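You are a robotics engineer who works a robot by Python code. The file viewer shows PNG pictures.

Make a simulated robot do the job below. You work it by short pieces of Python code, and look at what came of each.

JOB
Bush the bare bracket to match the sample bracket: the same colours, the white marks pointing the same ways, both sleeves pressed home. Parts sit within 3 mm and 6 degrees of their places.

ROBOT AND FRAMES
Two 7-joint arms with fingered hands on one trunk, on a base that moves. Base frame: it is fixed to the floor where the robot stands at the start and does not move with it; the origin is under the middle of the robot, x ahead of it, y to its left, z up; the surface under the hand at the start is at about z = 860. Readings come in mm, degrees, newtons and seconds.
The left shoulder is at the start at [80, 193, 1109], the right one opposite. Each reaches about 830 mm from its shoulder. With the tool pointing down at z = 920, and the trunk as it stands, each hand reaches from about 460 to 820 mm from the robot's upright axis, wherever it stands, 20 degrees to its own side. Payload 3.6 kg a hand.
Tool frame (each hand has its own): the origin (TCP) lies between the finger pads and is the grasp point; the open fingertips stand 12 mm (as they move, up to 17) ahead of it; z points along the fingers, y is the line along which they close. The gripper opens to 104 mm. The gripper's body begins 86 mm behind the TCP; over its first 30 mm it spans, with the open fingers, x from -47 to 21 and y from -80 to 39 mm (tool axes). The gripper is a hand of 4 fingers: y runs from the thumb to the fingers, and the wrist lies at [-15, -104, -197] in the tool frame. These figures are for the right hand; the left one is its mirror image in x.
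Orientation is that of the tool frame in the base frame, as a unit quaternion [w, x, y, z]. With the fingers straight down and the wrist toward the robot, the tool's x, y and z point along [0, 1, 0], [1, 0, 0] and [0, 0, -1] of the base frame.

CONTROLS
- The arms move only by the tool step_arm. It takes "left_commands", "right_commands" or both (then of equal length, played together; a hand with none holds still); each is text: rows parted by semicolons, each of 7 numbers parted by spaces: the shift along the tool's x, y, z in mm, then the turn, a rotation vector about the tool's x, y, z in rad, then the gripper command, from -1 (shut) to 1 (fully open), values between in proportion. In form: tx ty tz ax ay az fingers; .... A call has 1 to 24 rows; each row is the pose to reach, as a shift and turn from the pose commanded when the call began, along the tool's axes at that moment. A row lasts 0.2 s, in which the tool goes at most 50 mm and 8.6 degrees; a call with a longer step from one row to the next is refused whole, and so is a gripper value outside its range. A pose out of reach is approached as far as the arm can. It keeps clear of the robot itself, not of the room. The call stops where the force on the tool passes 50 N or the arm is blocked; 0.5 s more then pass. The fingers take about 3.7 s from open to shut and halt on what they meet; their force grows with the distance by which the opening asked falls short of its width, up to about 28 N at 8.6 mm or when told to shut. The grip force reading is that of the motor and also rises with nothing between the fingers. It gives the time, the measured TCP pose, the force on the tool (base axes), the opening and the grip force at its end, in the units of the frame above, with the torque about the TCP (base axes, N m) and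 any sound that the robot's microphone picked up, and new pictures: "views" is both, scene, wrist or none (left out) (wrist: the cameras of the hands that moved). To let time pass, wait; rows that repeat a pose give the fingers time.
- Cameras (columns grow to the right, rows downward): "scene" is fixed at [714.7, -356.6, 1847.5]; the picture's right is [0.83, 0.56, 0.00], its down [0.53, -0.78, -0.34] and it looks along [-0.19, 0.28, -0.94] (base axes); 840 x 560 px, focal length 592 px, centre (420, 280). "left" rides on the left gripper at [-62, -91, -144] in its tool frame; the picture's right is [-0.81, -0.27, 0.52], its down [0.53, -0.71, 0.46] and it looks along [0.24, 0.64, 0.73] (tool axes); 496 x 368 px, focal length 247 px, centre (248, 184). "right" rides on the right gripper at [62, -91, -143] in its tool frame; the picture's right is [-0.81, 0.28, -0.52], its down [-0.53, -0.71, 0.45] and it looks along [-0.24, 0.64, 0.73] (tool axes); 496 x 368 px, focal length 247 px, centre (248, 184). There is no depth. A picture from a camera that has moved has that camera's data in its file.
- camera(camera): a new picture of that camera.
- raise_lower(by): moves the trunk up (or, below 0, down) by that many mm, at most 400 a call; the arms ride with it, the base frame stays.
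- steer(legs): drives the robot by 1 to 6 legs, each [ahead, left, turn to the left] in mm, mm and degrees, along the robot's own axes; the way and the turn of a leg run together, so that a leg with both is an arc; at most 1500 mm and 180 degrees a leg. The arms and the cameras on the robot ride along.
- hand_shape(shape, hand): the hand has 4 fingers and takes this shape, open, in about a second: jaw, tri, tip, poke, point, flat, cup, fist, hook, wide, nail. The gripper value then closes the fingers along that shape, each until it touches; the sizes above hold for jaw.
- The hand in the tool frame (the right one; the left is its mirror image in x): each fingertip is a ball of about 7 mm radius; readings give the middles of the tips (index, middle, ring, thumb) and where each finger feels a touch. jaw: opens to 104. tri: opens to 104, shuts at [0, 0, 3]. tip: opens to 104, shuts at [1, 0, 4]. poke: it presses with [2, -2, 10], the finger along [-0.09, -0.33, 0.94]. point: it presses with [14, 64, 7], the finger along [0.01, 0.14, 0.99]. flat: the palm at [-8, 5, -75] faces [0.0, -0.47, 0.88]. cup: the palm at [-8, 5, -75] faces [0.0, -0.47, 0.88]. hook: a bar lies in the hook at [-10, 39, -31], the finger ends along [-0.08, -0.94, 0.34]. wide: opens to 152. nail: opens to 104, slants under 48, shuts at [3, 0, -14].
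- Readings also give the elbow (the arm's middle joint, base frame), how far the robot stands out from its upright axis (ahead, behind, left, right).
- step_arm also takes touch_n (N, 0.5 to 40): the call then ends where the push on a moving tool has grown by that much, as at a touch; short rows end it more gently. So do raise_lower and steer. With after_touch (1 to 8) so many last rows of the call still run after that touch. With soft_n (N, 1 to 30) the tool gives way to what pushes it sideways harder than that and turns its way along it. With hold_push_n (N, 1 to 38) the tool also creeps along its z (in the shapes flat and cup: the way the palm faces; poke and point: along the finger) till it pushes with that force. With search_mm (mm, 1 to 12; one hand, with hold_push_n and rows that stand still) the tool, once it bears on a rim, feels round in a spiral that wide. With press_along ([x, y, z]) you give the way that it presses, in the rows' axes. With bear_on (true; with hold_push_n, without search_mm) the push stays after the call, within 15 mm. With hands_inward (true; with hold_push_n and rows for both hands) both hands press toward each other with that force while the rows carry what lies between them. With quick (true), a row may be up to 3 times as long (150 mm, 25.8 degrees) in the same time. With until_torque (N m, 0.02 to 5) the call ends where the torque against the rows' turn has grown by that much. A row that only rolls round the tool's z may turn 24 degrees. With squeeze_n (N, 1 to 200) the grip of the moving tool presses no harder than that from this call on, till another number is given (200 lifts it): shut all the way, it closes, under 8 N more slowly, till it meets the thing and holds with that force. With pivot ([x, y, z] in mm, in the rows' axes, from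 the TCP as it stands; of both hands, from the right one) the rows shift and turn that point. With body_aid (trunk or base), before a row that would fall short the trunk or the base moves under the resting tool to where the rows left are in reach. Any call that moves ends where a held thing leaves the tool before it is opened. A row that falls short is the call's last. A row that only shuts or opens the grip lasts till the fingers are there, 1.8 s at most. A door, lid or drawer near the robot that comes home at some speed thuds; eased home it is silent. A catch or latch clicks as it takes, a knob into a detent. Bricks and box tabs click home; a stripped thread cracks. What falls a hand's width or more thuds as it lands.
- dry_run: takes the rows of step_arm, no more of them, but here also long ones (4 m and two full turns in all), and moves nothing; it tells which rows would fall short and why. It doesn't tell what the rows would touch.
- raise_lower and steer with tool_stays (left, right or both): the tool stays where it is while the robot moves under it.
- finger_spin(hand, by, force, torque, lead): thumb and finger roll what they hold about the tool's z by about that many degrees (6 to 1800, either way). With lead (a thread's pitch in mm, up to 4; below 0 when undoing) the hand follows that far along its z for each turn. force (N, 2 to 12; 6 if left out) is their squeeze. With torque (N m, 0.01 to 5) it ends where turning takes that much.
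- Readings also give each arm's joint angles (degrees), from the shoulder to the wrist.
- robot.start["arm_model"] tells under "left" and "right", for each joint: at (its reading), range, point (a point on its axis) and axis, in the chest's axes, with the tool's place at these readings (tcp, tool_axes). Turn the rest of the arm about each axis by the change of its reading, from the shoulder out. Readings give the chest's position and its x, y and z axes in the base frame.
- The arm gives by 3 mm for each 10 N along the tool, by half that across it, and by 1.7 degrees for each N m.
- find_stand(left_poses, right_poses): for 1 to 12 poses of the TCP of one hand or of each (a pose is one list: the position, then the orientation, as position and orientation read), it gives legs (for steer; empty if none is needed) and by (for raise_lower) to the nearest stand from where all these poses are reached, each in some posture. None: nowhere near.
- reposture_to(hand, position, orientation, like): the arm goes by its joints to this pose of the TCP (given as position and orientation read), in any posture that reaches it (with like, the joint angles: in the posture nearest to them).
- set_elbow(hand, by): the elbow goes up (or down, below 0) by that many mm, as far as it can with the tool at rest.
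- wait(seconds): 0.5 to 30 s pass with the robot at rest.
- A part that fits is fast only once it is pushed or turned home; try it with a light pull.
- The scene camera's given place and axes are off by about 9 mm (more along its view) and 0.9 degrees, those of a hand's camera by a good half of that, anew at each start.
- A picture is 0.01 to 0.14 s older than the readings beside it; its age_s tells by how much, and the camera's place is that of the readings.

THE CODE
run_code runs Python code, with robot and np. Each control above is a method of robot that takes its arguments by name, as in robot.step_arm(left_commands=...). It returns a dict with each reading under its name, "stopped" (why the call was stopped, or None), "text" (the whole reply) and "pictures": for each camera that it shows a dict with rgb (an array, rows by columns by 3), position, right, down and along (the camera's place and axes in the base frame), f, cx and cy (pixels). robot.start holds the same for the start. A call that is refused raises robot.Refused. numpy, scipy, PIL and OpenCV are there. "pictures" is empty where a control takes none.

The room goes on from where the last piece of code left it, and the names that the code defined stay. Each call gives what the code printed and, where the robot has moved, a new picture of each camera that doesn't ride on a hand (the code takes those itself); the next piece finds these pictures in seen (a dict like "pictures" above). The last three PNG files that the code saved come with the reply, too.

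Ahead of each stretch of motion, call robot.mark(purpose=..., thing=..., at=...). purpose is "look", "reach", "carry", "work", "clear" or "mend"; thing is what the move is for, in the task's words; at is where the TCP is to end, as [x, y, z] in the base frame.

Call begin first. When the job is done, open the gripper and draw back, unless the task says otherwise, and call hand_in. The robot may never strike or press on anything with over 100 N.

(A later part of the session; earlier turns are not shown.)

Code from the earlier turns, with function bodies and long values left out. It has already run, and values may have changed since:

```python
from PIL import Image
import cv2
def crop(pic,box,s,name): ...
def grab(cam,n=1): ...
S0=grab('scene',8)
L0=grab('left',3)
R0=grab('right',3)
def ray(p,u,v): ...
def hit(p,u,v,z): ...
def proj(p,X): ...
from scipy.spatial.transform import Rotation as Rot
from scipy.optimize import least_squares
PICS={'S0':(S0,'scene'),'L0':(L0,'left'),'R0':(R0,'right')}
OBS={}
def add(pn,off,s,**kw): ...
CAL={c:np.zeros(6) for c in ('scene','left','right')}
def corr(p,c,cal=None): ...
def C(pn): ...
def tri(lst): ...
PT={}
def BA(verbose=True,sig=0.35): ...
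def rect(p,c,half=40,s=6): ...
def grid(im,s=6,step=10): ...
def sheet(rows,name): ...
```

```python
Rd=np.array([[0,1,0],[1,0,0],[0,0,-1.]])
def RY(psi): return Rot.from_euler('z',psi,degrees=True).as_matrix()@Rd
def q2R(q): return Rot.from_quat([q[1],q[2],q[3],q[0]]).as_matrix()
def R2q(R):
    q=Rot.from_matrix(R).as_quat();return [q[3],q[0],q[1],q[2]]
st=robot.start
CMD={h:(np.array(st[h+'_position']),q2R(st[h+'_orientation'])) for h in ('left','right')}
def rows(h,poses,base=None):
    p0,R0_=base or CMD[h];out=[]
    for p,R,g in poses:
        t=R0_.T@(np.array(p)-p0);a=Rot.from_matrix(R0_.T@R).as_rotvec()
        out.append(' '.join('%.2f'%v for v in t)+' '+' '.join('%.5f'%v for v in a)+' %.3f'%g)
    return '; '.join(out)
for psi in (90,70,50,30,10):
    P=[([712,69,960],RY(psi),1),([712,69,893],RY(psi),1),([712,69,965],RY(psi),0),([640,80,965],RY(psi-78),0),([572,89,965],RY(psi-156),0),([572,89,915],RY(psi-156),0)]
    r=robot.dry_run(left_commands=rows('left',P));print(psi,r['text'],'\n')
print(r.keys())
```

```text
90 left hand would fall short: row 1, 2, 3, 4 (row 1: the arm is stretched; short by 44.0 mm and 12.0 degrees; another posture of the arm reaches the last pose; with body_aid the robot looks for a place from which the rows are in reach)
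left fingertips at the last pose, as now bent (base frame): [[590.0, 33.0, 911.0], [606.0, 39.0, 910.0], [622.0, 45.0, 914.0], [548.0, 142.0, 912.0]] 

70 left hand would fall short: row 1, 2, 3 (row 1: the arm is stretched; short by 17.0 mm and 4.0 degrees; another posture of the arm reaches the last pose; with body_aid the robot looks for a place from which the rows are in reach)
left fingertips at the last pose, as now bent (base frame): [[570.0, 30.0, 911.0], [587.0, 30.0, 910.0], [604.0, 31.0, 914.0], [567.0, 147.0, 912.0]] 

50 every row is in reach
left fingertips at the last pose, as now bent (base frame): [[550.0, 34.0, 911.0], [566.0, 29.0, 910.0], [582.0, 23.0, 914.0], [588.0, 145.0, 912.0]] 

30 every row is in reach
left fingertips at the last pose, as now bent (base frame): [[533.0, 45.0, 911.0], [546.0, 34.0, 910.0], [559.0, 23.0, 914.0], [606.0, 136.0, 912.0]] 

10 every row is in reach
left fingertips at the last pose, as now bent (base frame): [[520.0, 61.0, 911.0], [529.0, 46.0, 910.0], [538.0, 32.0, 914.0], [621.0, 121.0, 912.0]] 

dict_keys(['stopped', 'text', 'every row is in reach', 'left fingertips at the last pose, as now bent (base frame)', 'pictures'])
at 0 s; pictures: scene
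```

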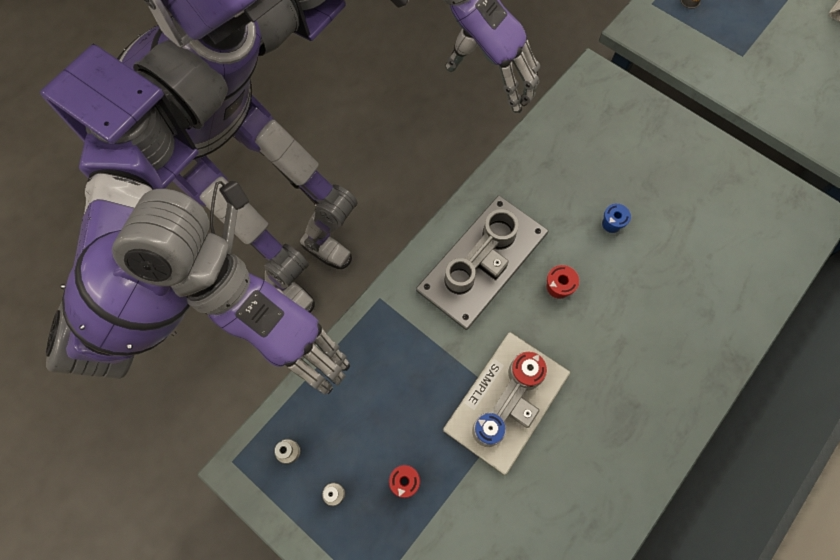

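```python
from scipy.spatial.transform import Slerp
from scipy.interpolate import PchipInterpolator
LAST=dict(robot.start)
def meas(h,r=None):
    r=r or LAST;return np.array(r[h+'_position']),q2R(r[h+'_orientation'])
def yaw(R): return np.degrees(np.arctan2(R[1,1],R[0,1]))
def G(gap): return float(np.clip(gap/52-1,-1,1))
def show(h,r=None):
    r=r or LAST;p,R=meas(h,r)
    print(h,'t',r['time'],'stop',r['stopped'],'p',p,'yaw %.1f'%yaw(R),'z',R[:,2].round(4),'F',r[h+'_contact_force'],'T',r[h+'_wrist_torque'],'gap',r[h+'_finger_gap'],'ff',r[h+'_finger_force'])
    print('  tips',r[h+'_fingertips'],'q',r[h+'_joint angles'])
    ex={k:v for k,v in r.items() if k not in robot.start}
    if ex: print('  ',ex)
def step(h,poses,base=None,**kw):
    global LAST
    r=robot.step_arm(**{h+'_commands':rows(h,poses,base)},**kw);LAST=r
    CMD[h]=(np.array(poses[-1][0],float),poses[-1][1]) if not r['stopped'] else meas(h,r)
    show(h,r);return r
def bez(P,t):
    P=[np.array(p,float) for p in P]
    while len(P)>1: P=[(1-t)*a+t*b for a,b in zip(P,P[1:])]
    return P[0]
def ease(t,a=0.25):
    v=1/(1-a)
    return v*t*t/(2*a) if t<a else (1-v*(1-t)**2/(2*a) if t>1-a else v*(t-a/2))
def path(h,ctrl,R1,g0,g1=None,vmax=42,wmax=8.0,rwin=(0,1),nmin=3,base=None,a=0.25):
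    p0,R0_=base or CMD[h];g1=g0 if g1 is None else g1
    rv=Rot.from_matrix(R0_.T@R1).as_rotvec()
    for n in range(nmin,80):
        out=[]
        for i in range(1,n+1):
            s=ease(i/n,a);u=np.clip((s-rwin[0])/(rwin[1]-rwin[0]),0,1)
            out.append((bez([p0]+list(ctrl),s),R0_@Rot.from_rotvec(rv*u).as_matrix(),g0+(g1-g0)*min(1,i/n*1.3)))
        a_=[(p0,R0_,0)]+out
        if all(np.linalg.norm(b[0]-c[0])<=vmax and np.degrees(Rot.from_matrix(b[1].T@c[1]).magnitude())<=wmax for b,c in zip(a_,a_[1:])): return out
def snap(name,cam,n=3):
    p=grab(cam,n);PICS[name]=(p,cam)
    if cam!='scene': p['tool']=meas(cam);p['tips']=np.array(LAST[cam+'_fingertips'])
    return p
robot.mark(purpose='reach',thing='big red bush',at=[712,69,893])
LAST=robot.hand_shape(shape='tri',hand='left');show('left')
P=path('left',[[660,80,1080],[712,69,950]],RY(25),1,G(84));print(len(P))
r=step('left',P);print(r['text'])
p=snap('L1','left');crop(p,(0,0,496,368),3,'a.png')
```

```text
left t 0.9 stop None p [ 467.6  157.7 1136.7] yaw 0.0 z [ 0.  0. -1.] F [0.6, 0.9, -0.3] T [-0.01, 0.02, 0.0] gap 102.0 ff 0.0
  tips [[-8.8, 57.3, 3.1], [8.7, 59.2, 3.6], [24.8, -8.5, -51.2], [0.2, -58.9, 1.6]] q [127.9, 44.0, -49.3, 117.6, 77.4, -115.2, 62.8]
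12
left t 3.8 stop None p [711.8  68.1 949.5] yaw 24.7 z [-6.0e-04  2.8e-03 -1.0e+00] F [-0.4, 0.5, 0.5] T [-0.02, -0.02, -0.04] gap 85.5 ff 0.0
  tips [[-8.8, 49.0, 3.7], [7.8, 48.7, 4.0], [25.4, -6.3, -54.8], [0.2, -49.4, 2.7]] q [120.4, 10.8, -79.7, 57.4, 48.5, -85.1, 69.8]
   {"left joints allow a turn about the tool's z of": [90.0, -30.0]}
time: 3.8
left_position: [711.8, 68.1, 949.5]
left_orientation: [-0.001, 0.539, 0.842, 0.001]
left_contact_force: [-0.4, 0.5, 0.5]
left_wrist_torque: [-0.02, -0.02, -0.04]
left_finger_gap: 85.5
left_finger_force: 0.0
left_shape: tri
left_fingertips: [[-8.8, 49.0, 3.7], [7.8, 48.7, 4.0], [25.4, -6.3, -54.8], [0.2, -49.4, 2.7]]
left_joint angles: [120.4, 10.8, -79.7, 57.4, 48.5, -85.1, 69.8]
left_elbow: [394.6, 222.4, 1112.9]
right_position: [495.9, -295.9, 1149.9]
right_orientation: [0.0, 0.707, 0.707, 0.001]
right_contact_force: [-0.1, -0.1, 0.1]
right_wrist_torque: [0.02, 0.01, -0.06]
right_finger_gap: 103.8
right_finger_force: 0.1
right_shape: jaw
right_fingertips: [[5.9, 57.3, 2.6], [-10.8, 59.0, 4.3], [-27.7, 59.7, 0.2], [0.5, -59.0, 1.6]]
right_joint angles: [117.2, 56.6, -34.7, 106.3, -106.9, 112.9, -144.5]
right_elbow: [265.4, -444.0, 1121.4]
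left joints allow a turn about the tool's z of: [90.0, -30.0]
trunk travel left (down, up): [-341.0, 195.0]
robot x, y, heading: [0.5, 0.1, -0.0]
stands out: [779.0, 274.0, 295.0, 522.0]
chest position: [63.2, -0.4, 1123.9]
chest axes: [[0.8492, 0.0, -0.528], [0.0, 1.0, 0.0], [0.528, 0.0, 0.8492]]
at 4 s; pictures: scene, a.png
```

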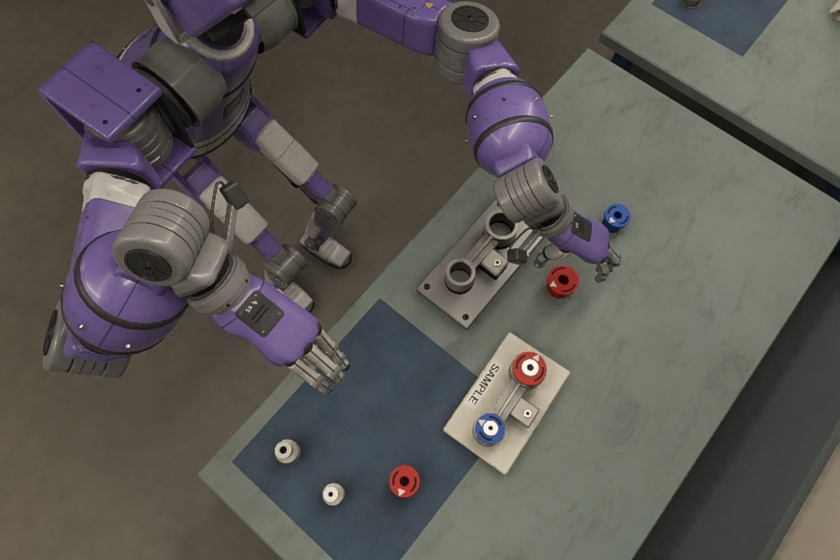

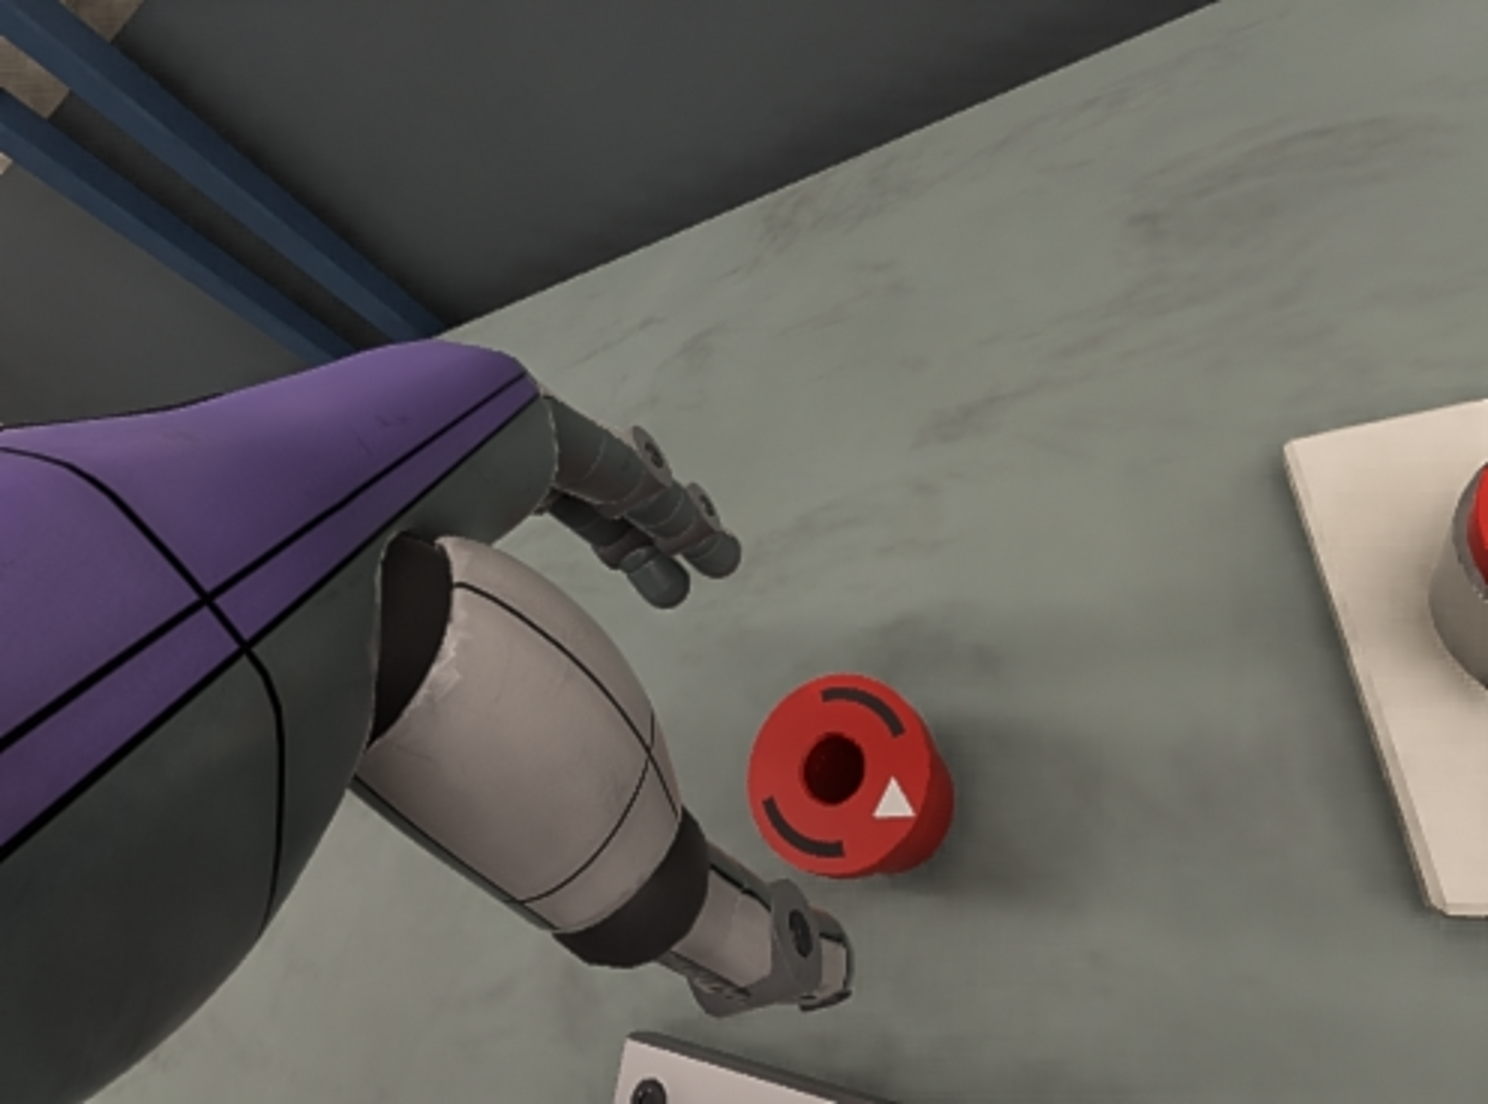

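```python
add('L1',(0,0),3,red=(833,768),cFL=(1287,443),cNL=(1434,905),sFR=(648,1091))
KN=[]  # (picture, 3D point, uv, sigma)
def tipw(p,i): return p['tool'][0]+p['tool'][1]@p['tips'][i]
p=PICS['L1'][0]
KN+= [('L1',tipw(p,0),np.array([716,553])/3,0.8),('L1',tipw(p,1),np.array([665,583])/3,0.8)]
for k in KN: print(proj(C('L1'),k[1]),proj(p,k[1]),k[2])
def BA(verbose=True,sig=0.3):
    names=sorted({k for _,k in OBS});names=[n for n in names if sum(k==n for _,k in OBS)>1]
    x0=np.concatenate([CAL[c] for c in ('scene','left','right')]+[tri([(C(pn),uv) for (pn,k),uv in OBS.items() if k==n]) for n in names])
    keys=[k for k in OBS if k[1] in names]
    used={k[0] for k in keys}|{k[0] for k in KN}
    def res(x):
        cal={c:x[6*i:6*i+6] for i,c in enumerate(('scene','left','right'))}
        cs={pn:corr(*PICS[pn],cal) for pn in used}
        P={n:x[18+3*i:21+3*i] for i,n in enumerate(names)}
        r=[(proj(cs[pn],P[k])-OBS[(pn,k)])/sig for pn,k in keys]
        r+=[(proj(cs[pn],X)-uv)/s for pn,X,uv,s in KN]
        r+=[cal['scene']/[5,5,12,.5,.5,.5],cal['left']/[3,3,6,.3,.3,.3],cal['right']/[3,3,6,.3,.3,.3]]
        return np.concatenate(r)
    s=least_squares(res,x0,loss='soft_l1',f_scale=2)
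    cov=np.linalg.inv(s.jac.T@s.jac);sd=np.sqrt(np.diag(cov))
    for i,c in enumerate(('scene','left','right')): CAL[c]=s.x[6*i:6*i+6]; print(c,CAL[c].round(2),sd[6*i:6*i+6].round(2))
    for i,n in enumerate(names):
        PT[n]=s.x[18+3*i:21+3*i]
        if verbose: print(n,PT[n].round(1),sd[18+3*i:21+3*i].round(1))
    r=s.fun[:2*len(keys)].reshape(-1,2)*sig
    print('rms',np.sqrt((r**2).mean()),[(k,e.round(1)) for k,e in zip(keys,r) if np.linalg.norm(e)>0.6])
    print('known',[(proj(C(pn),X)-uv).round(1) for pn,X,uv,s in KN])
BA()
sheet([[grid(rect(C('L1'),PT['red'],40,10),10)]],'a.png')
```

```text
[237.23216998 177.43421604] [240.70794025 178.61977926] [238.66666667 184.33333333]
[221.27853644 188.81420618] [225.53383181 189.35487036] [221.66666667 194.33333333]
scene [-6.33 -4.91  4.26 -0.2   0.16 -0.68] [4.54 4.37 4.56 0.25 0.25 0.18]
left [ 1.26 -4.55 15.41 -0.17  0.03  0.06] [0.62 0.71 3.08 0.15 0.11 0.2 ]
right [ 3.81 -3.89 -1.57  0.39 -0.54  0.39] [2.79 2.5  3.39 0.22 0.27 0.22]
big [576.9  88.5 910.4] [1.6 1.5 2.1]
blue [733.7 231.5 893. ] [1.5 1.5 2.3]
bolt [607.9  27.  903.9] [1.6 1.6 2.1]
cFL [808.4 -53.6 864.5] [1.5 1.9 2.4]
cFR [ 807.  -253.5  860. ] [1.9 2.3 3.2]
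cNL [689.6 -53.2 864.3] [1.5 1.8 2.2]
cNR [ 687.7 -252.3  861.4] [2.  2.2 2.9]
mat [ 469.7 -128.8  851.2] [2.1 2.1 3.3]
red [715.7  69.8 893.9] [1.3 1.6 2.1]
red2 [ 683.2 -352.4  891.1] [2.1 2.5 3.1]
sFL [631.9 135.3 868.9] [1.6 1.6 2.3]
sFR [647.3 -18.3 769.6] [1.6 2.6 3.3]
sNL [545.6 142.2 868.3] [1.7 1.5 2.4]
sNR [527.5 -68.  870.1] [1.8 1.9 2.2]
sblue [ 747.8 -212.8  909.7] [1.8 2.1 2.6]
sbolt [ 784.4 -156.7  888.4] [1.7 2.1 2.6]
small [567.2 -26.9 911.9] [1.7 1.7 2.1]
sred [748.3 -97.7 911.3] [1.6 1.9 2.4]
rms 22.39194437557273 [(('S0', 'sFR'), array([27.3,  0.7])), (('L0', 'sFR'), array([-40.1,  34.7])), (('L0', 'cFL'), array([ 0.5, -0.8])), (('R0', 'sFR'), array([-15. ,  -0.6])), (('L1', 'sFR'), array([2.106e+02, 1.000e-01]))]
known [array([-0.3, -1.1]), array([0.4, 0.4])]
at 4 s; pictures: a.png
```

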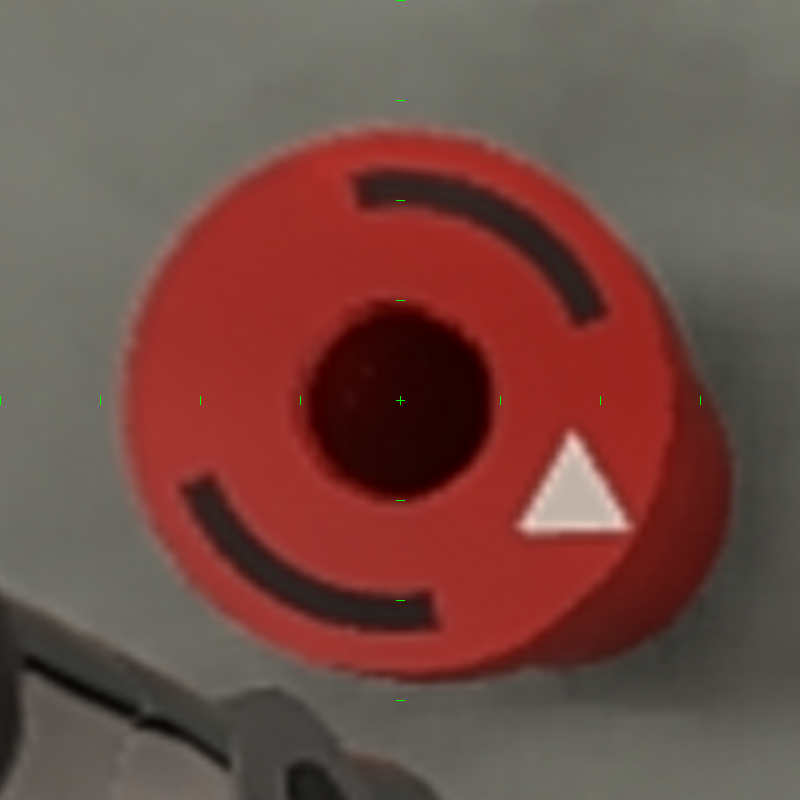

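```python
OBS[('L1','sFL')]=OBS.pop(('L1','sFR'))
BA()
KN0=KN;KN=[];BA(False);print(PT['red'],PT['big'],PT['cFL'],PT['cFR'],PT['mat']);KN=KN0
```

```text
scene [-2.29 -0.71  0.2   0.12 -0.2  -0.52] [4.   3.87 4.45 0.22 0.23 0.17]
left [ 1.55 -3.34 11.99  0.22  0.03 -0.  ] [0.63 0.68 3.   0.13 0.11 0.18]
right [ 2.91 -5.67 -7.27  0.25 -0.01  0.18] [2.53 2.42 3.23 0.21 0.22 0.21]
big [575.2  86.8 914.6] [1.6 1.4 1.9]
blue [731.9 228.8 897.7] [1.4 1.5 2.1]
bolt [606.2  25.2 908. ] [1.6 1.5 2. ]
cFL [806.2 -55.7 868.5] [1.5 1.9 2.2]
cFR [ 804.2 -255.6  866.5] [1.9 2.3 2.9]
cNL [688.  -54.8 868. ] [1.5 1.8 2. ]
cNR [ 685.6 -254.1  867.3] [1.9 2.2 2.7]
mat [ 467.9 -130.7  857.7] [2.1 2.  3. ]
red [714.   67.3 897.4] [1.3 1.6 1.9]
red2 [ 681.2 -353.9  897. ] [2.1 2.4 2.9]
sFL [630.7 133.6 874. ] [1.4 1.5 1.7]
sFR [611.9 -76.7 873.4] [1.7 1.8 2.1]
sNL [543.7 140.1 873.7] [1.6 1.5 2.2]
sNR [525.9 -69.5 874.1] [1.8 1.8 2. ]
sblue [ 745.8 -214.7  914.7] [1.8 2.1 2.4]
sbolt [ 782.2 -158.8  893.6] [1.6 2.  2.4]
small [565.5 -28.4 915.7] [1.7 1.6 2. ]
sred [746.4 -99.8 915.8] [1.6 1.8 2.2]
rms 0.16875205646679226 [(('S0', 'sFL'), array([ 0.7, -0.2]))]
known [array([-0.5, -0.9]), array([0.5, 0.4])]
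scene [-2.56 -1.23  3.1   0.13 -0.3  -0.42] [4.04 3.98 4.62 0.23 0.23 0.18]
left [ 2.240e+00  6.500e-01  1.347e+01  2.500e-01  2.200e-01 -1.000e-02] [2.49 2.13 3.29 0.13 0.17 0.19]
right [ 0.96 -3.66 -7.13  0.1  -0.05  0.14] [2.58 2.66 3.76 0.21 0.22 0.21]
rms 0.16569133372904454 [(('S0', 'sFL'), array([ 0.6, -0.1])), (('L0', 'cFL'), array([ 0.5, -0.3]))]
known []
[711.5636861   67.63595399 893.75320158] [572.78785562  87.32970889 910.95061581] [803.62036373 -55.71549227 864.98377649] [ 801.43813047 -255.73561173  863.09439422] [ 464.97155024 -130.43061138  854.51189529]
at 4 s; pictures: none, as the robot has not moved
```

```python
BA(False)
robot.mark(purpose='reach',thing='big red bush',at=[714,67.5,896])
P=path('left',[[714,67.8,925],[713.8,67.8,896.3]],RY(25),G(84),G(70),vmax=18);print(len(P))
r=step('left',P)
p=snap('L2','left');crop(p,(160,140,360,340),6,'a.png')
p=snap('S2','scene');crop(p,(510,220,630,320),9,'b.png')
p=snap('R2','right');crop(p,(0,30,100,120),9,'c.png')
```

```text
scene [-2.29 -0.71  0.2   0.12 -0.2  -0.52] [4.   3.87 4.45 0.22 0.23 0.17]
left [ 1.55 -3.34 11.99  0.22  0.03 -0.  ] [0.63 0.68 3.   0.13 0.11 0.18]
right [ 2.91 -5.67 -7.27  0.25 -0.01  0.18] [2.53 2.42 3.23 0.21 0.22 0.21]
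rms 0.16875222552604718 [(('S0', 'sFL'), array([ 0.7, -0.2]))]
known [array([-0.5, -0.9]), array([0.5, 0.4])]
5
left t 5.1 stop None p [711.5  66.6 894.1] yaw 24.7 z [-6.0e-04  2.8e-03 -1.0e+00] F [-1.5, 0.2, 0.9] T [0.03, -0.02, -0.01] gap 70.8 ff 0.1
  tips [[-8.8, 42.2, 4.2], [8.1, 41.7, 3.0], [25.4, -6.3, -54.8], [0.2, -42.4, 2.3]] q [115.1, 10.5, -80.7, 57.0, 44.9, -81.1, 72.2]
   {"left joints allow a turn about the tool's z of": [80.0, -30.0]}
at 5 s; pictures: scene, a.png, b.png, c.png
```

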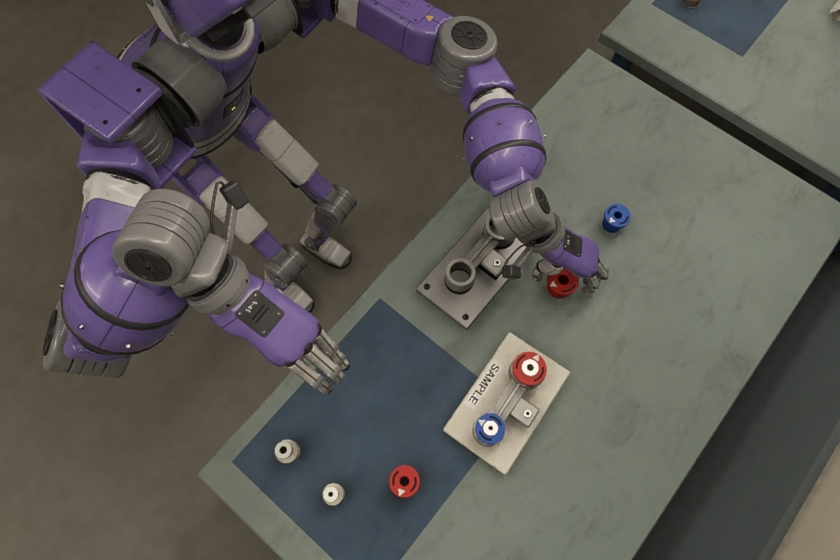

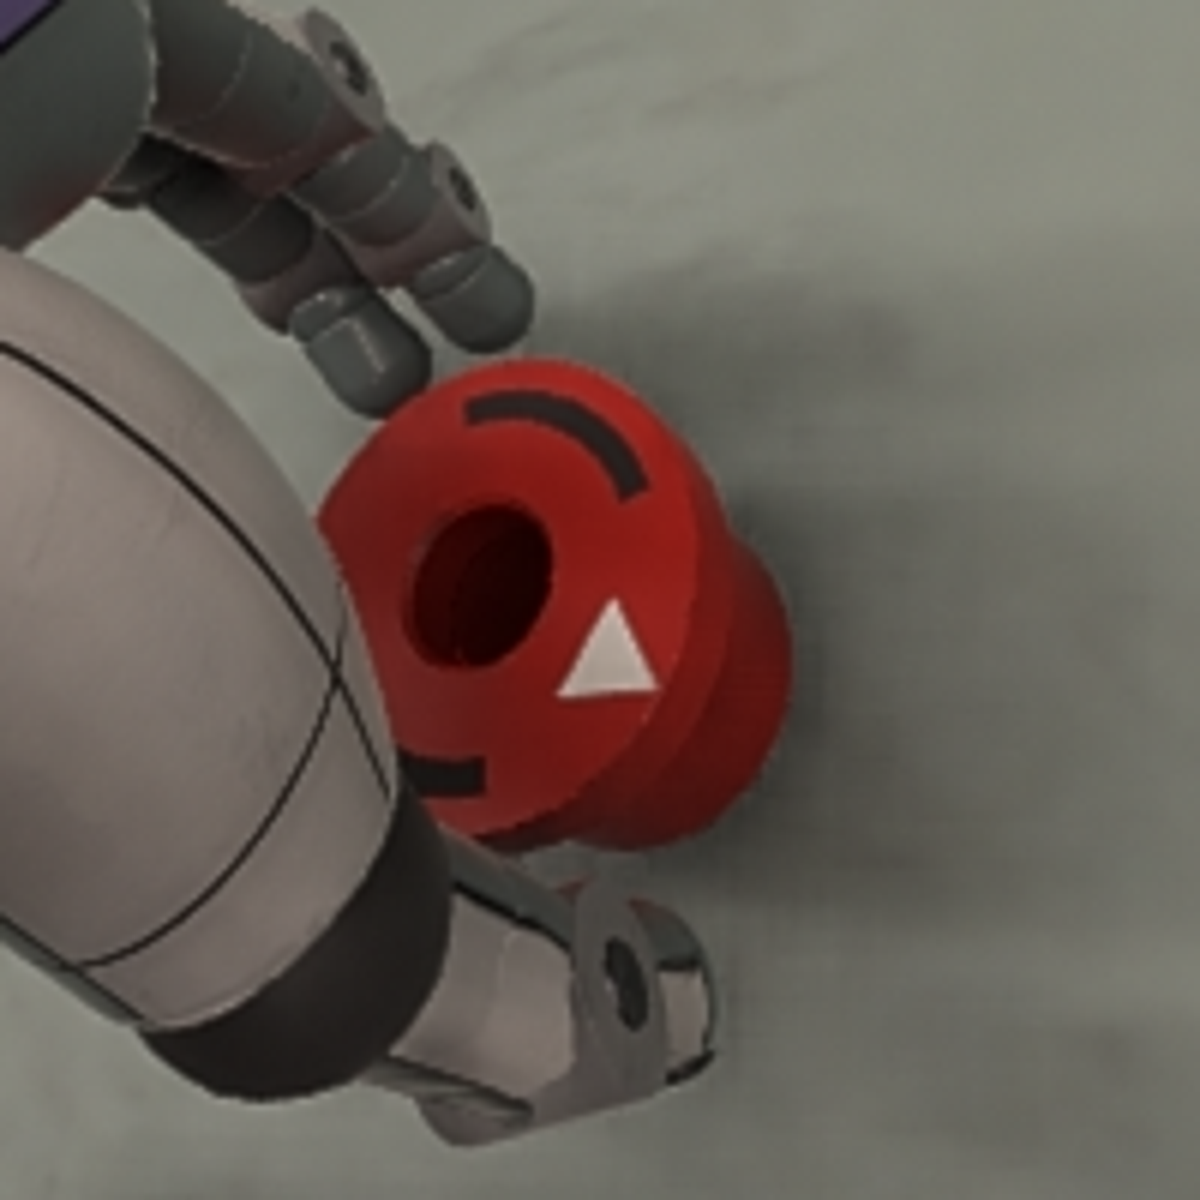

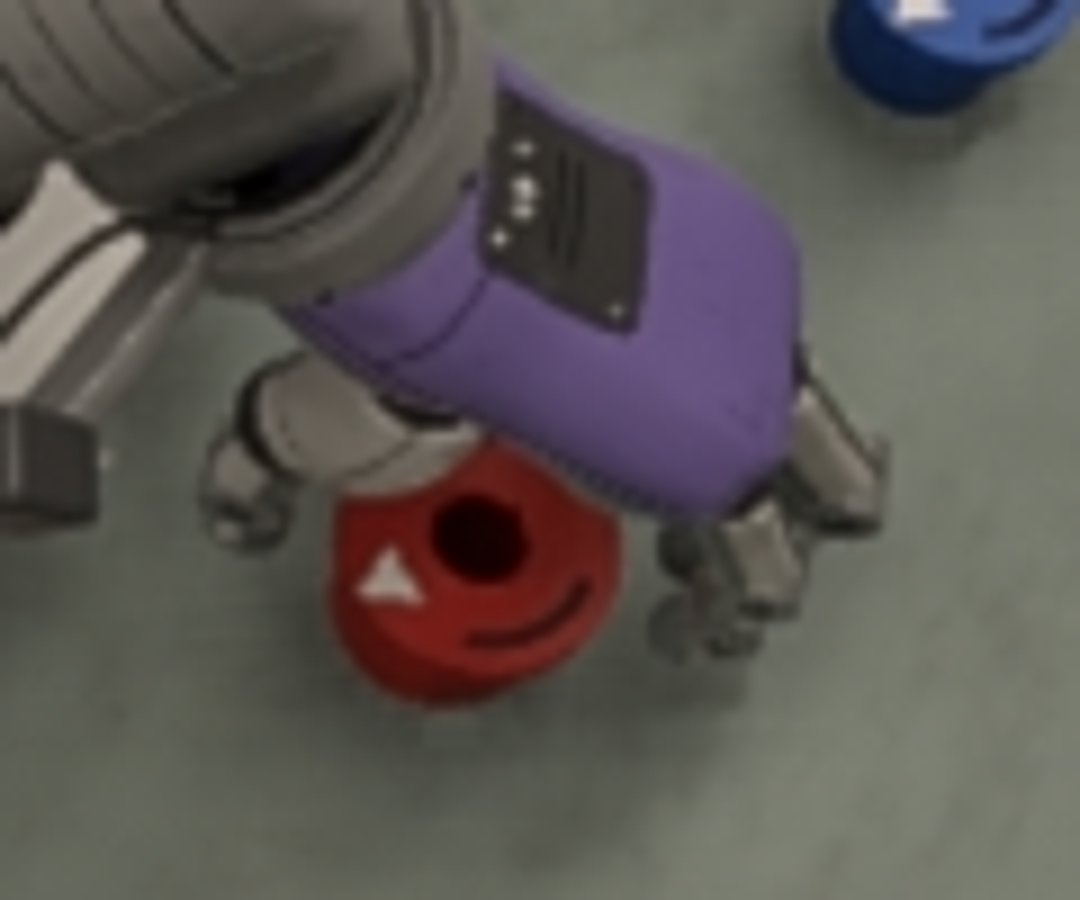

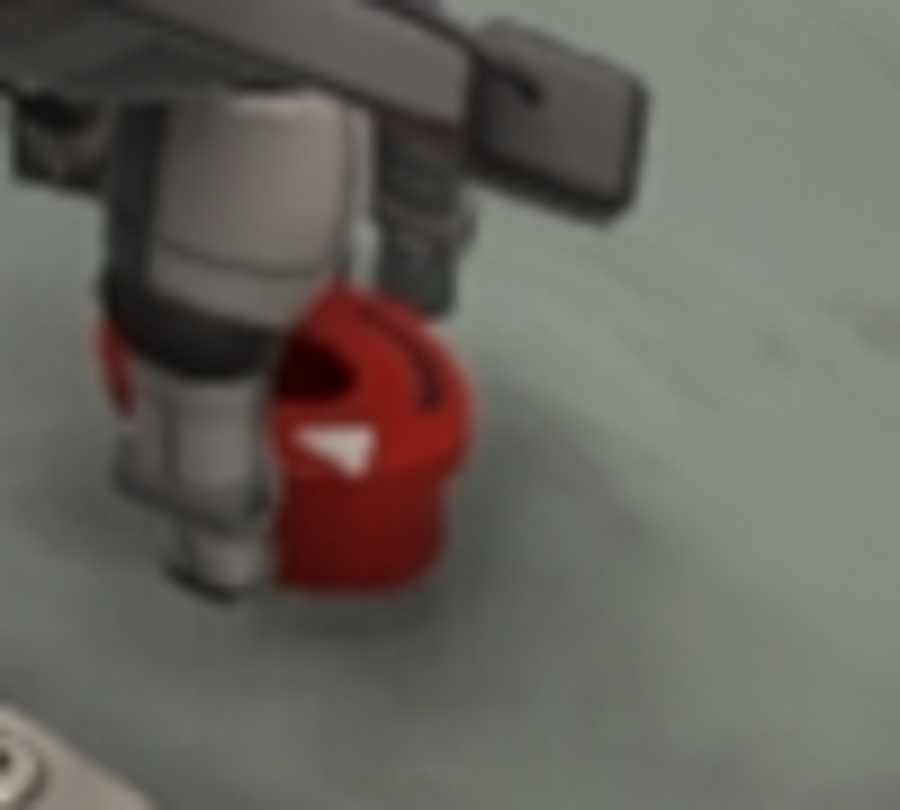

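```python
r=robot.camera(camera='left');print(r['text'])
def camT(p):
    M=np.stack([p['right'],p['down'],p['along']],1).astype(float);U,_,Vt=np.linalg.svd(M);return np.array(p['position']),U@Vt
for pn,tool in (('L0',meas('left',robot.start)),('L1',PICS['L1'][0]['tool']),('L2',PICS['L2'][0]['tool'])):
    c,M=camT(PICS[pn][0]);print(pn,tool[1].T@(c-tool[0]),Rot.from_matrix(tool[1].T@M).as_rotvec(degrees=True))
add('L2',(160,140),6,rT=(659,688),rA=(615,598),rB=(556,697),ra1=(464,400),ra2=(649,489))
def fromrect(pn,c,half,s,**kw):
    for k,(x,y) in kw.items(): OBS[(pn,k)]=proj(C(pn),[c[0]-(y/s-half),c[1]-(x/s-half),c[2]])
crop(PICS['L1'][0],(235,210,335,310),12,'a.png')
```

```text
taken
L0 [ -62.5  -90.7 -142.3] [ -33.2604799   -48.29571847 -142.57147301]
L1 [ -62.48444322  -90.67500818 -142.42821788] [ -33.42660919  -48.27574085 -142.55523539]
L2 [ -63.49848872  -90.37302106 -144.43084502] [ -33.38418535  -48.1659245  -142.46324325]
at 5 s; pictures: a.png
```

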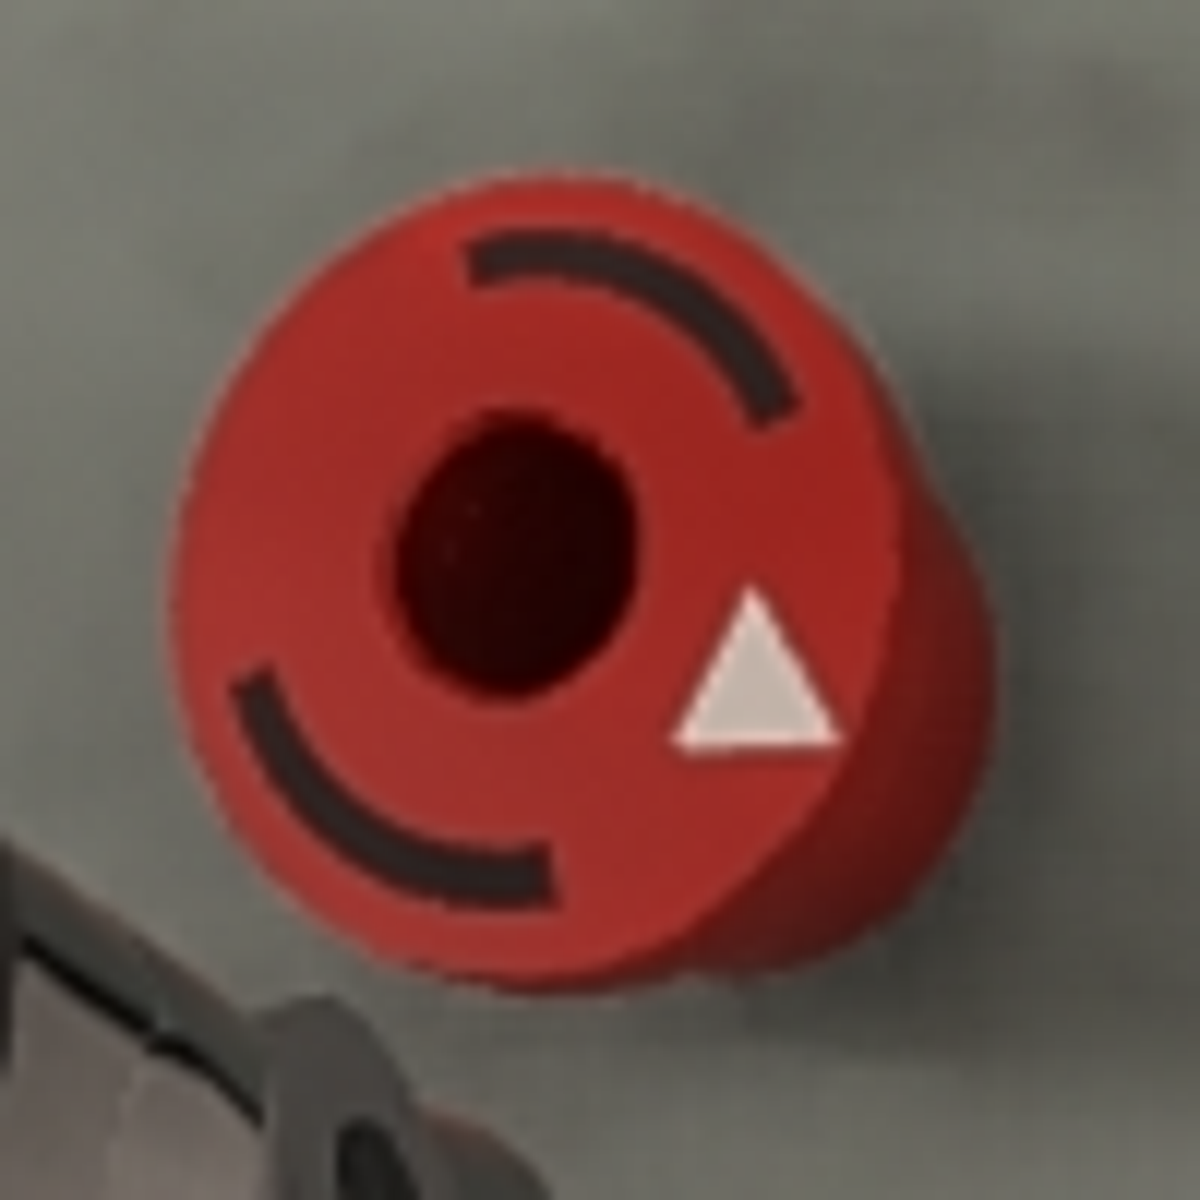

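```python
HE={}
for h,pn in (('left','L0'),('right','R0')):
    t=meas(h,robot.start);c,M=camT(PICS[pn][0]);HE[h]=(t[1].T@(c-t[0]),t[1].T@M)
def toolof(p,h):
    c,M=camT(p);R=M@HE[h][1].T;return c-R@HE[h][0],R
def snap(name,cam,n=3):
    if cam!='scene': robot.camera(camera=cam)
    p=grab(cam,n);PICS[name]=(p,cam)
    if cam!='scene':
        p['tool']=toolof(p,cam);p['tips']=np.array(LAST[cam+'_fingertips']);print(name,'tool',p['tool'][0].round(1),'yaw %.2f'%yaw(p['tool'][1]),p['tool'][1][:,2].round(4))
    return p
for pn,(p,c) in PICS.items():
    if c!='scene': p['tool']=toolof(p,c);print(pn,p['tool'][0])
add('L1',(235,210),12,rT=(845,745),rA=(751,580),rB=(667,751),ra1=(462,242),ra2=(804,408))
p=PICS['L2'][0]
KN+=[('L2',tipw(p,0),np.array([160+484/6,140+300/6]),0.8),('L2',tipw(p,1),np.array([160+378/6,140+365/6]),0.8)]
BA()
def circ(c,r,ax=(0,0,1),n=90):
    ax=np.array(ax,float);ax/=np.linalg.norm(ax);u=np.cross(ax,[0,1,0]);u/=np.linalg.norm(u);v=np.cross(ax,u);t=np.linspace(0,2*np.pi,n)
    return np.array(c)+r*(np.outer(np.cos(t),u)+np.outer(np.sin(t),v))
def over(pn,box,s,curves,name,gain=1):
    p=C(pn);im=np.array(Image.fromarray(np.clip(p['rgb']*float(gain),0,255).astype(np.uint8)).crop(box).resize((int((box[2]-box[0])*s),int((box[3]-box[1])*s)),Image.BICUBIC))
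    for cv in curves:
        for u,v in (proj(p,np.atleast_2d(cv))-box[:2])*s: cv2.circle(im,(int(u),int(v)),1,(0,255,0),-1)
    if name: Image.fromarray(im).save(name)
    return im
c=PT['red'];Z=np.array([0,0,1.])
cs=[circ(c,27),circ(c-7*Z,27),circ(c-38*Z,21),circ(c,9.5)]
over('L2',(190,170,310,300),8,cs,'a.png',1.4);over('L1',(235,210,335,310),10,cs,'b.png');over('R0',(0,50,65,105),14,cs,'c.png')
```

```text
L0 [ 467.7  157.8 1136.6]
R0 [ 495.9 -296.  1149.9]
L1 [711.66663597  68.44100188 949.78178123]
L2 [712.02083076  66.03711972 896.29392869]
R2 [ 496.00490331 -295.99754548 1149.90209811]
scene [-2.23 -0.54  0.58  0.16 -0.18 -0.49] [3.98 3.84 4.23 0.21 0.22 0.16]
left [ 1.330e+00 -3.350e+00  1.233e+01  2.000e-01  1.000e-02  7.000e-02] [0.49 0.53 2.7  0.12 0.09 0.15]
right [ 2.47 -5.79 -7.09  0.23 -0.04  0.23] [2.34 2.4  2.98 0.21 0.21 0.2 ]
big [575.3  87.3 914.6] [1.4 1.2 1.8]
blue [732.1 229.2 897.7] [1.2 1.3 2. ]
bolt [606.3  25.8 907.9] [1.4 1.3 1.7]
cFL [806.2 -55.2 868.2] [1.3 1.6 1.9]
cFR [ 804.1 -255.1  866. ] [1.7 2.1 2.5]
cNL [688.  -54.3 867.8] [1.4 1.5 1.7]
cNR [ 685.4 -253.5  866.9] [1.8 2.  2.3]
mat [ 467.8 -130.1  857.4] [1.9 1.7 2.8]
rA [711.9  51.8 894.6] [1.4 1.7 2.7]
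rB [700.6  56.  898.4] [1.3 1.7 2.5]
rT [700.8  44.  898.6] [1.3 1.7 2.6]
ra1 [736.1  71.8 898.9] [1.4 1.8 2.5]
ra2 [722.3  46.7 897.8] [1.4 1.7 2.5]
red [714.1  67.8 897.3] [1.2 1.3 1.7]
red2 [ 681.1 -353.4  896.6] [2.  2.2 2.5]
sFL [630.8 134.2 874.1] [1.2 1.2 1.6]
sFR [611.9 -76.1 873.1] [1.5 1.5 1.7]
sNL [543.9 140.6 873.8] [1.5 1.2 2. ]
sNR [525.9 -68.9 873.8] [1.7 1.5 1.7]
sblue [ 745.7 -214.2  914.3] [1.6 1.9 2. ]
sbolt [ 782.2 -158.4  893.2] [1.5 1.8 2. ]
small [565.5 -27.8 915.6] [1.6 1.4 1.7]
sred [746.4 -99.3 915.5] [1.4 1.6 1.8]
rms 0.1608362733398466 [(('S0', 'sFL'), array([ 0.7, -0.2])), (('L0', 'cFL'), array([ 0.6, -0.3]))]
known [array([-0.1, -1. ]), array([0.8, 0.4]), array([-0.2, -0.1]), array([-0.4,  0.1])]
at 5 s; pictures: a.png, b.png, c.png
```

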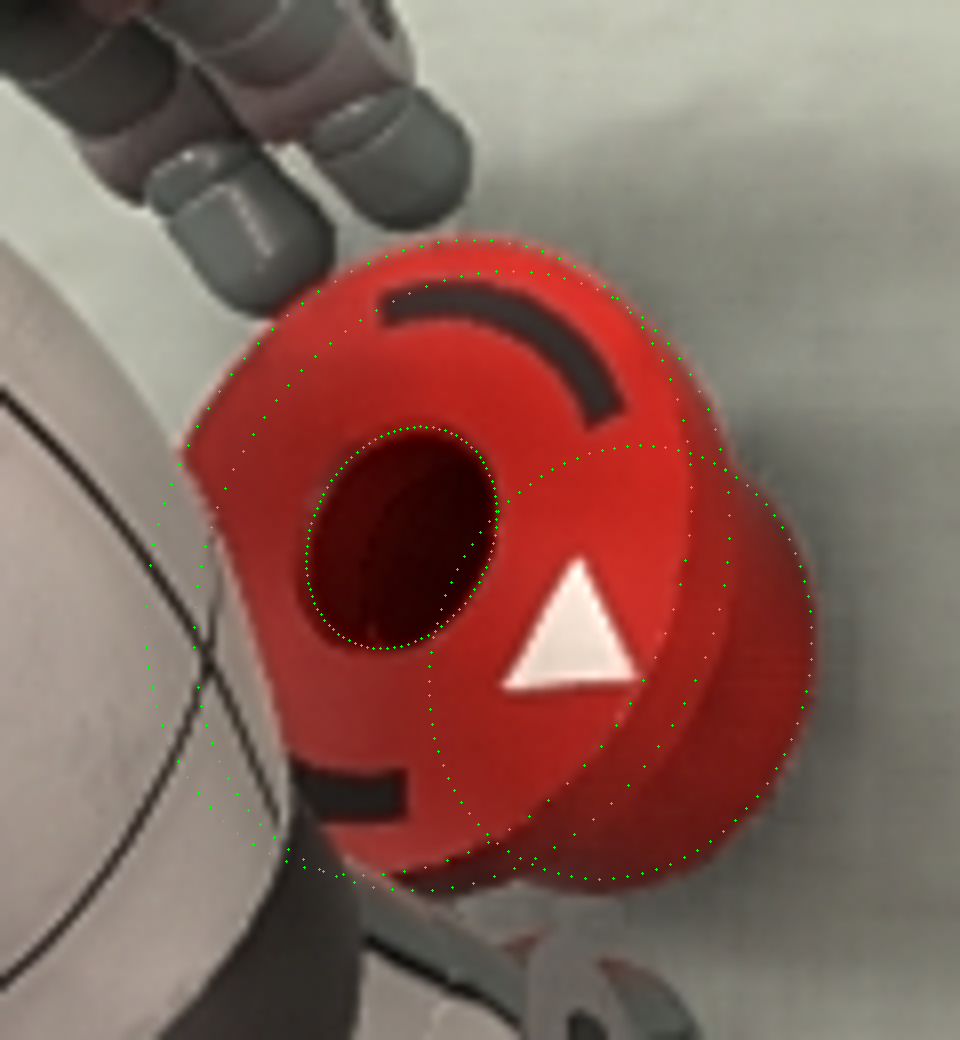

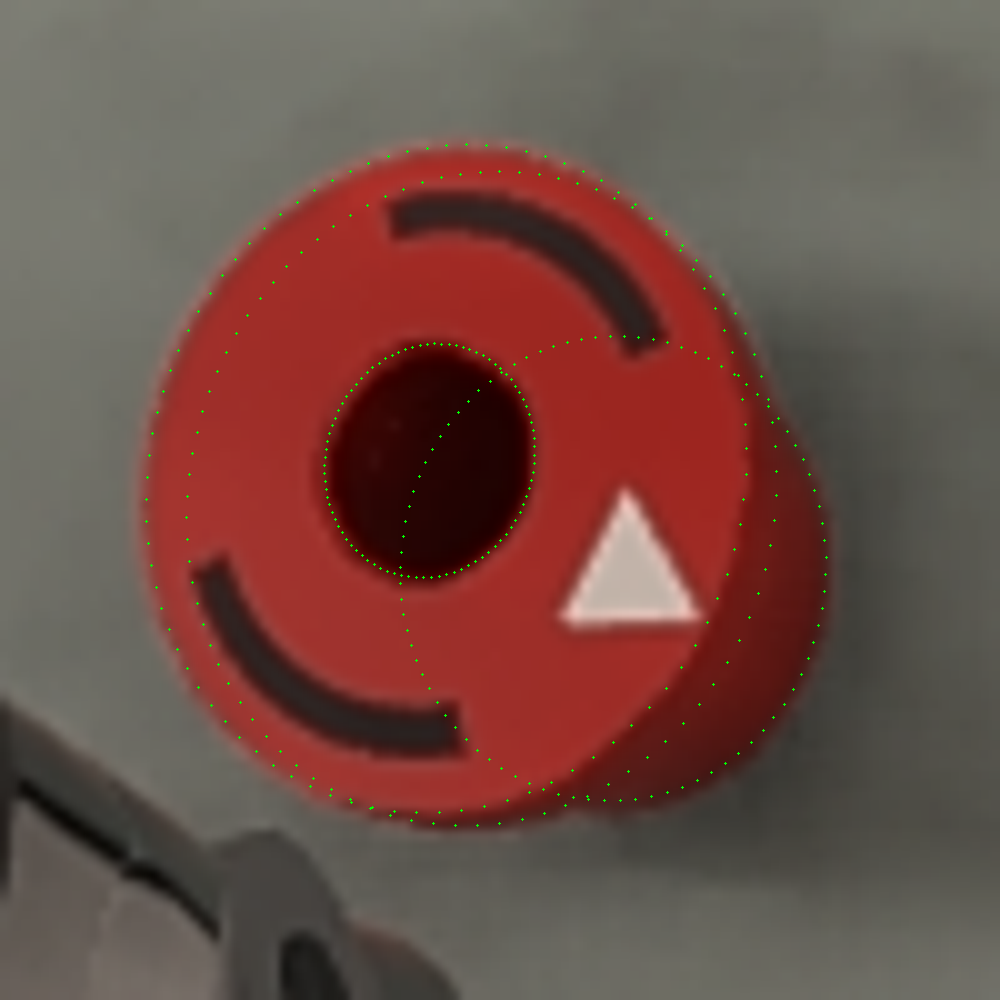

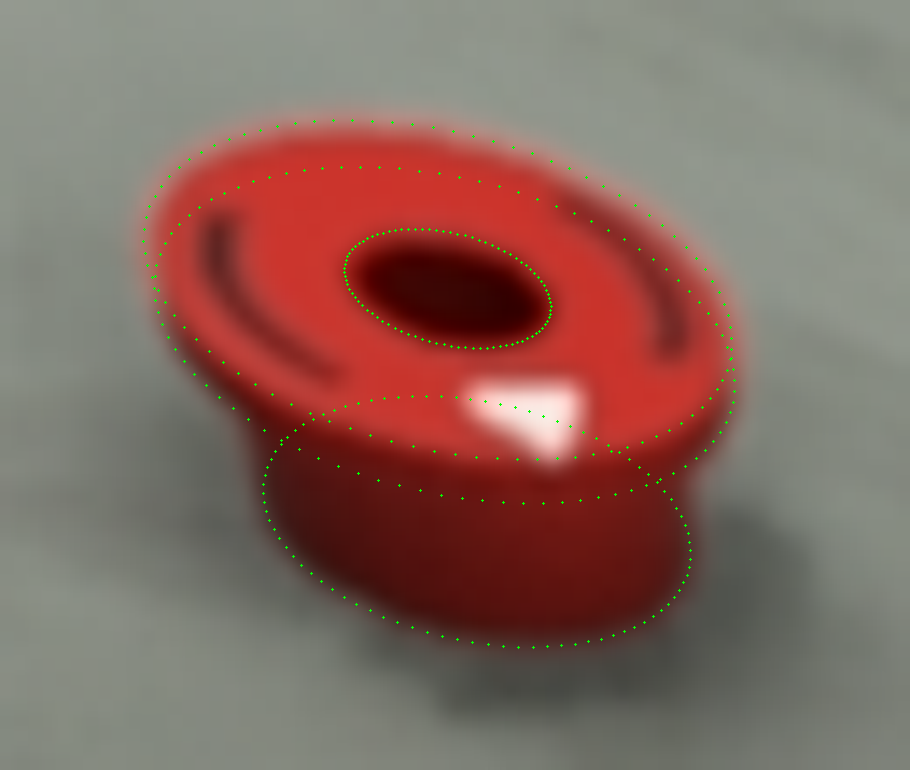

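```python
robot.mark(purpose='reach',thing='big red bush',at=[714,67.5,896])
t=CMD['left'][0]+[1.7,1.6,0]
r=step('left',[(t,RY(25),G(62)),(t,RY(25),-1)],squeeze_n=20)
p=snap('L3','left');crop(p,(160,140,360,340),6,'a.png')
```

```text
left t 7.2 stop None p [714.2  67.8 894.3] yaw 24.7 z [-6.0e-04  2.8e-03 -1.0e+00] F [0.6, -0.7, -0.1] T [-0.03, 0.0, 0.0] gap 43.5 ff 20.3
  tips [[-9.0, 29.0, 3.2], [8.5, 29.2, 3.9], [24.5, -6.8, -59.3], [-0.6, -32.0, 2.8]] q [115.2, 10.4, -80.6, 56.3, 44.9, -80.7, 71.8]
   {'left_touch': [[-6.6, 24.4, 3.7], [7.5, 24.0, 3.7], None, [-0.4, -26.8, 3.7]], "left joints allow a turn about the tool's z of": [80.0, -30.0]}
L3 tool [714.4  67.7 896.3] yaw 24.76 [-0.0032  0.0045 -1.    ]
at 7 s; pictures: scene, a.png
```

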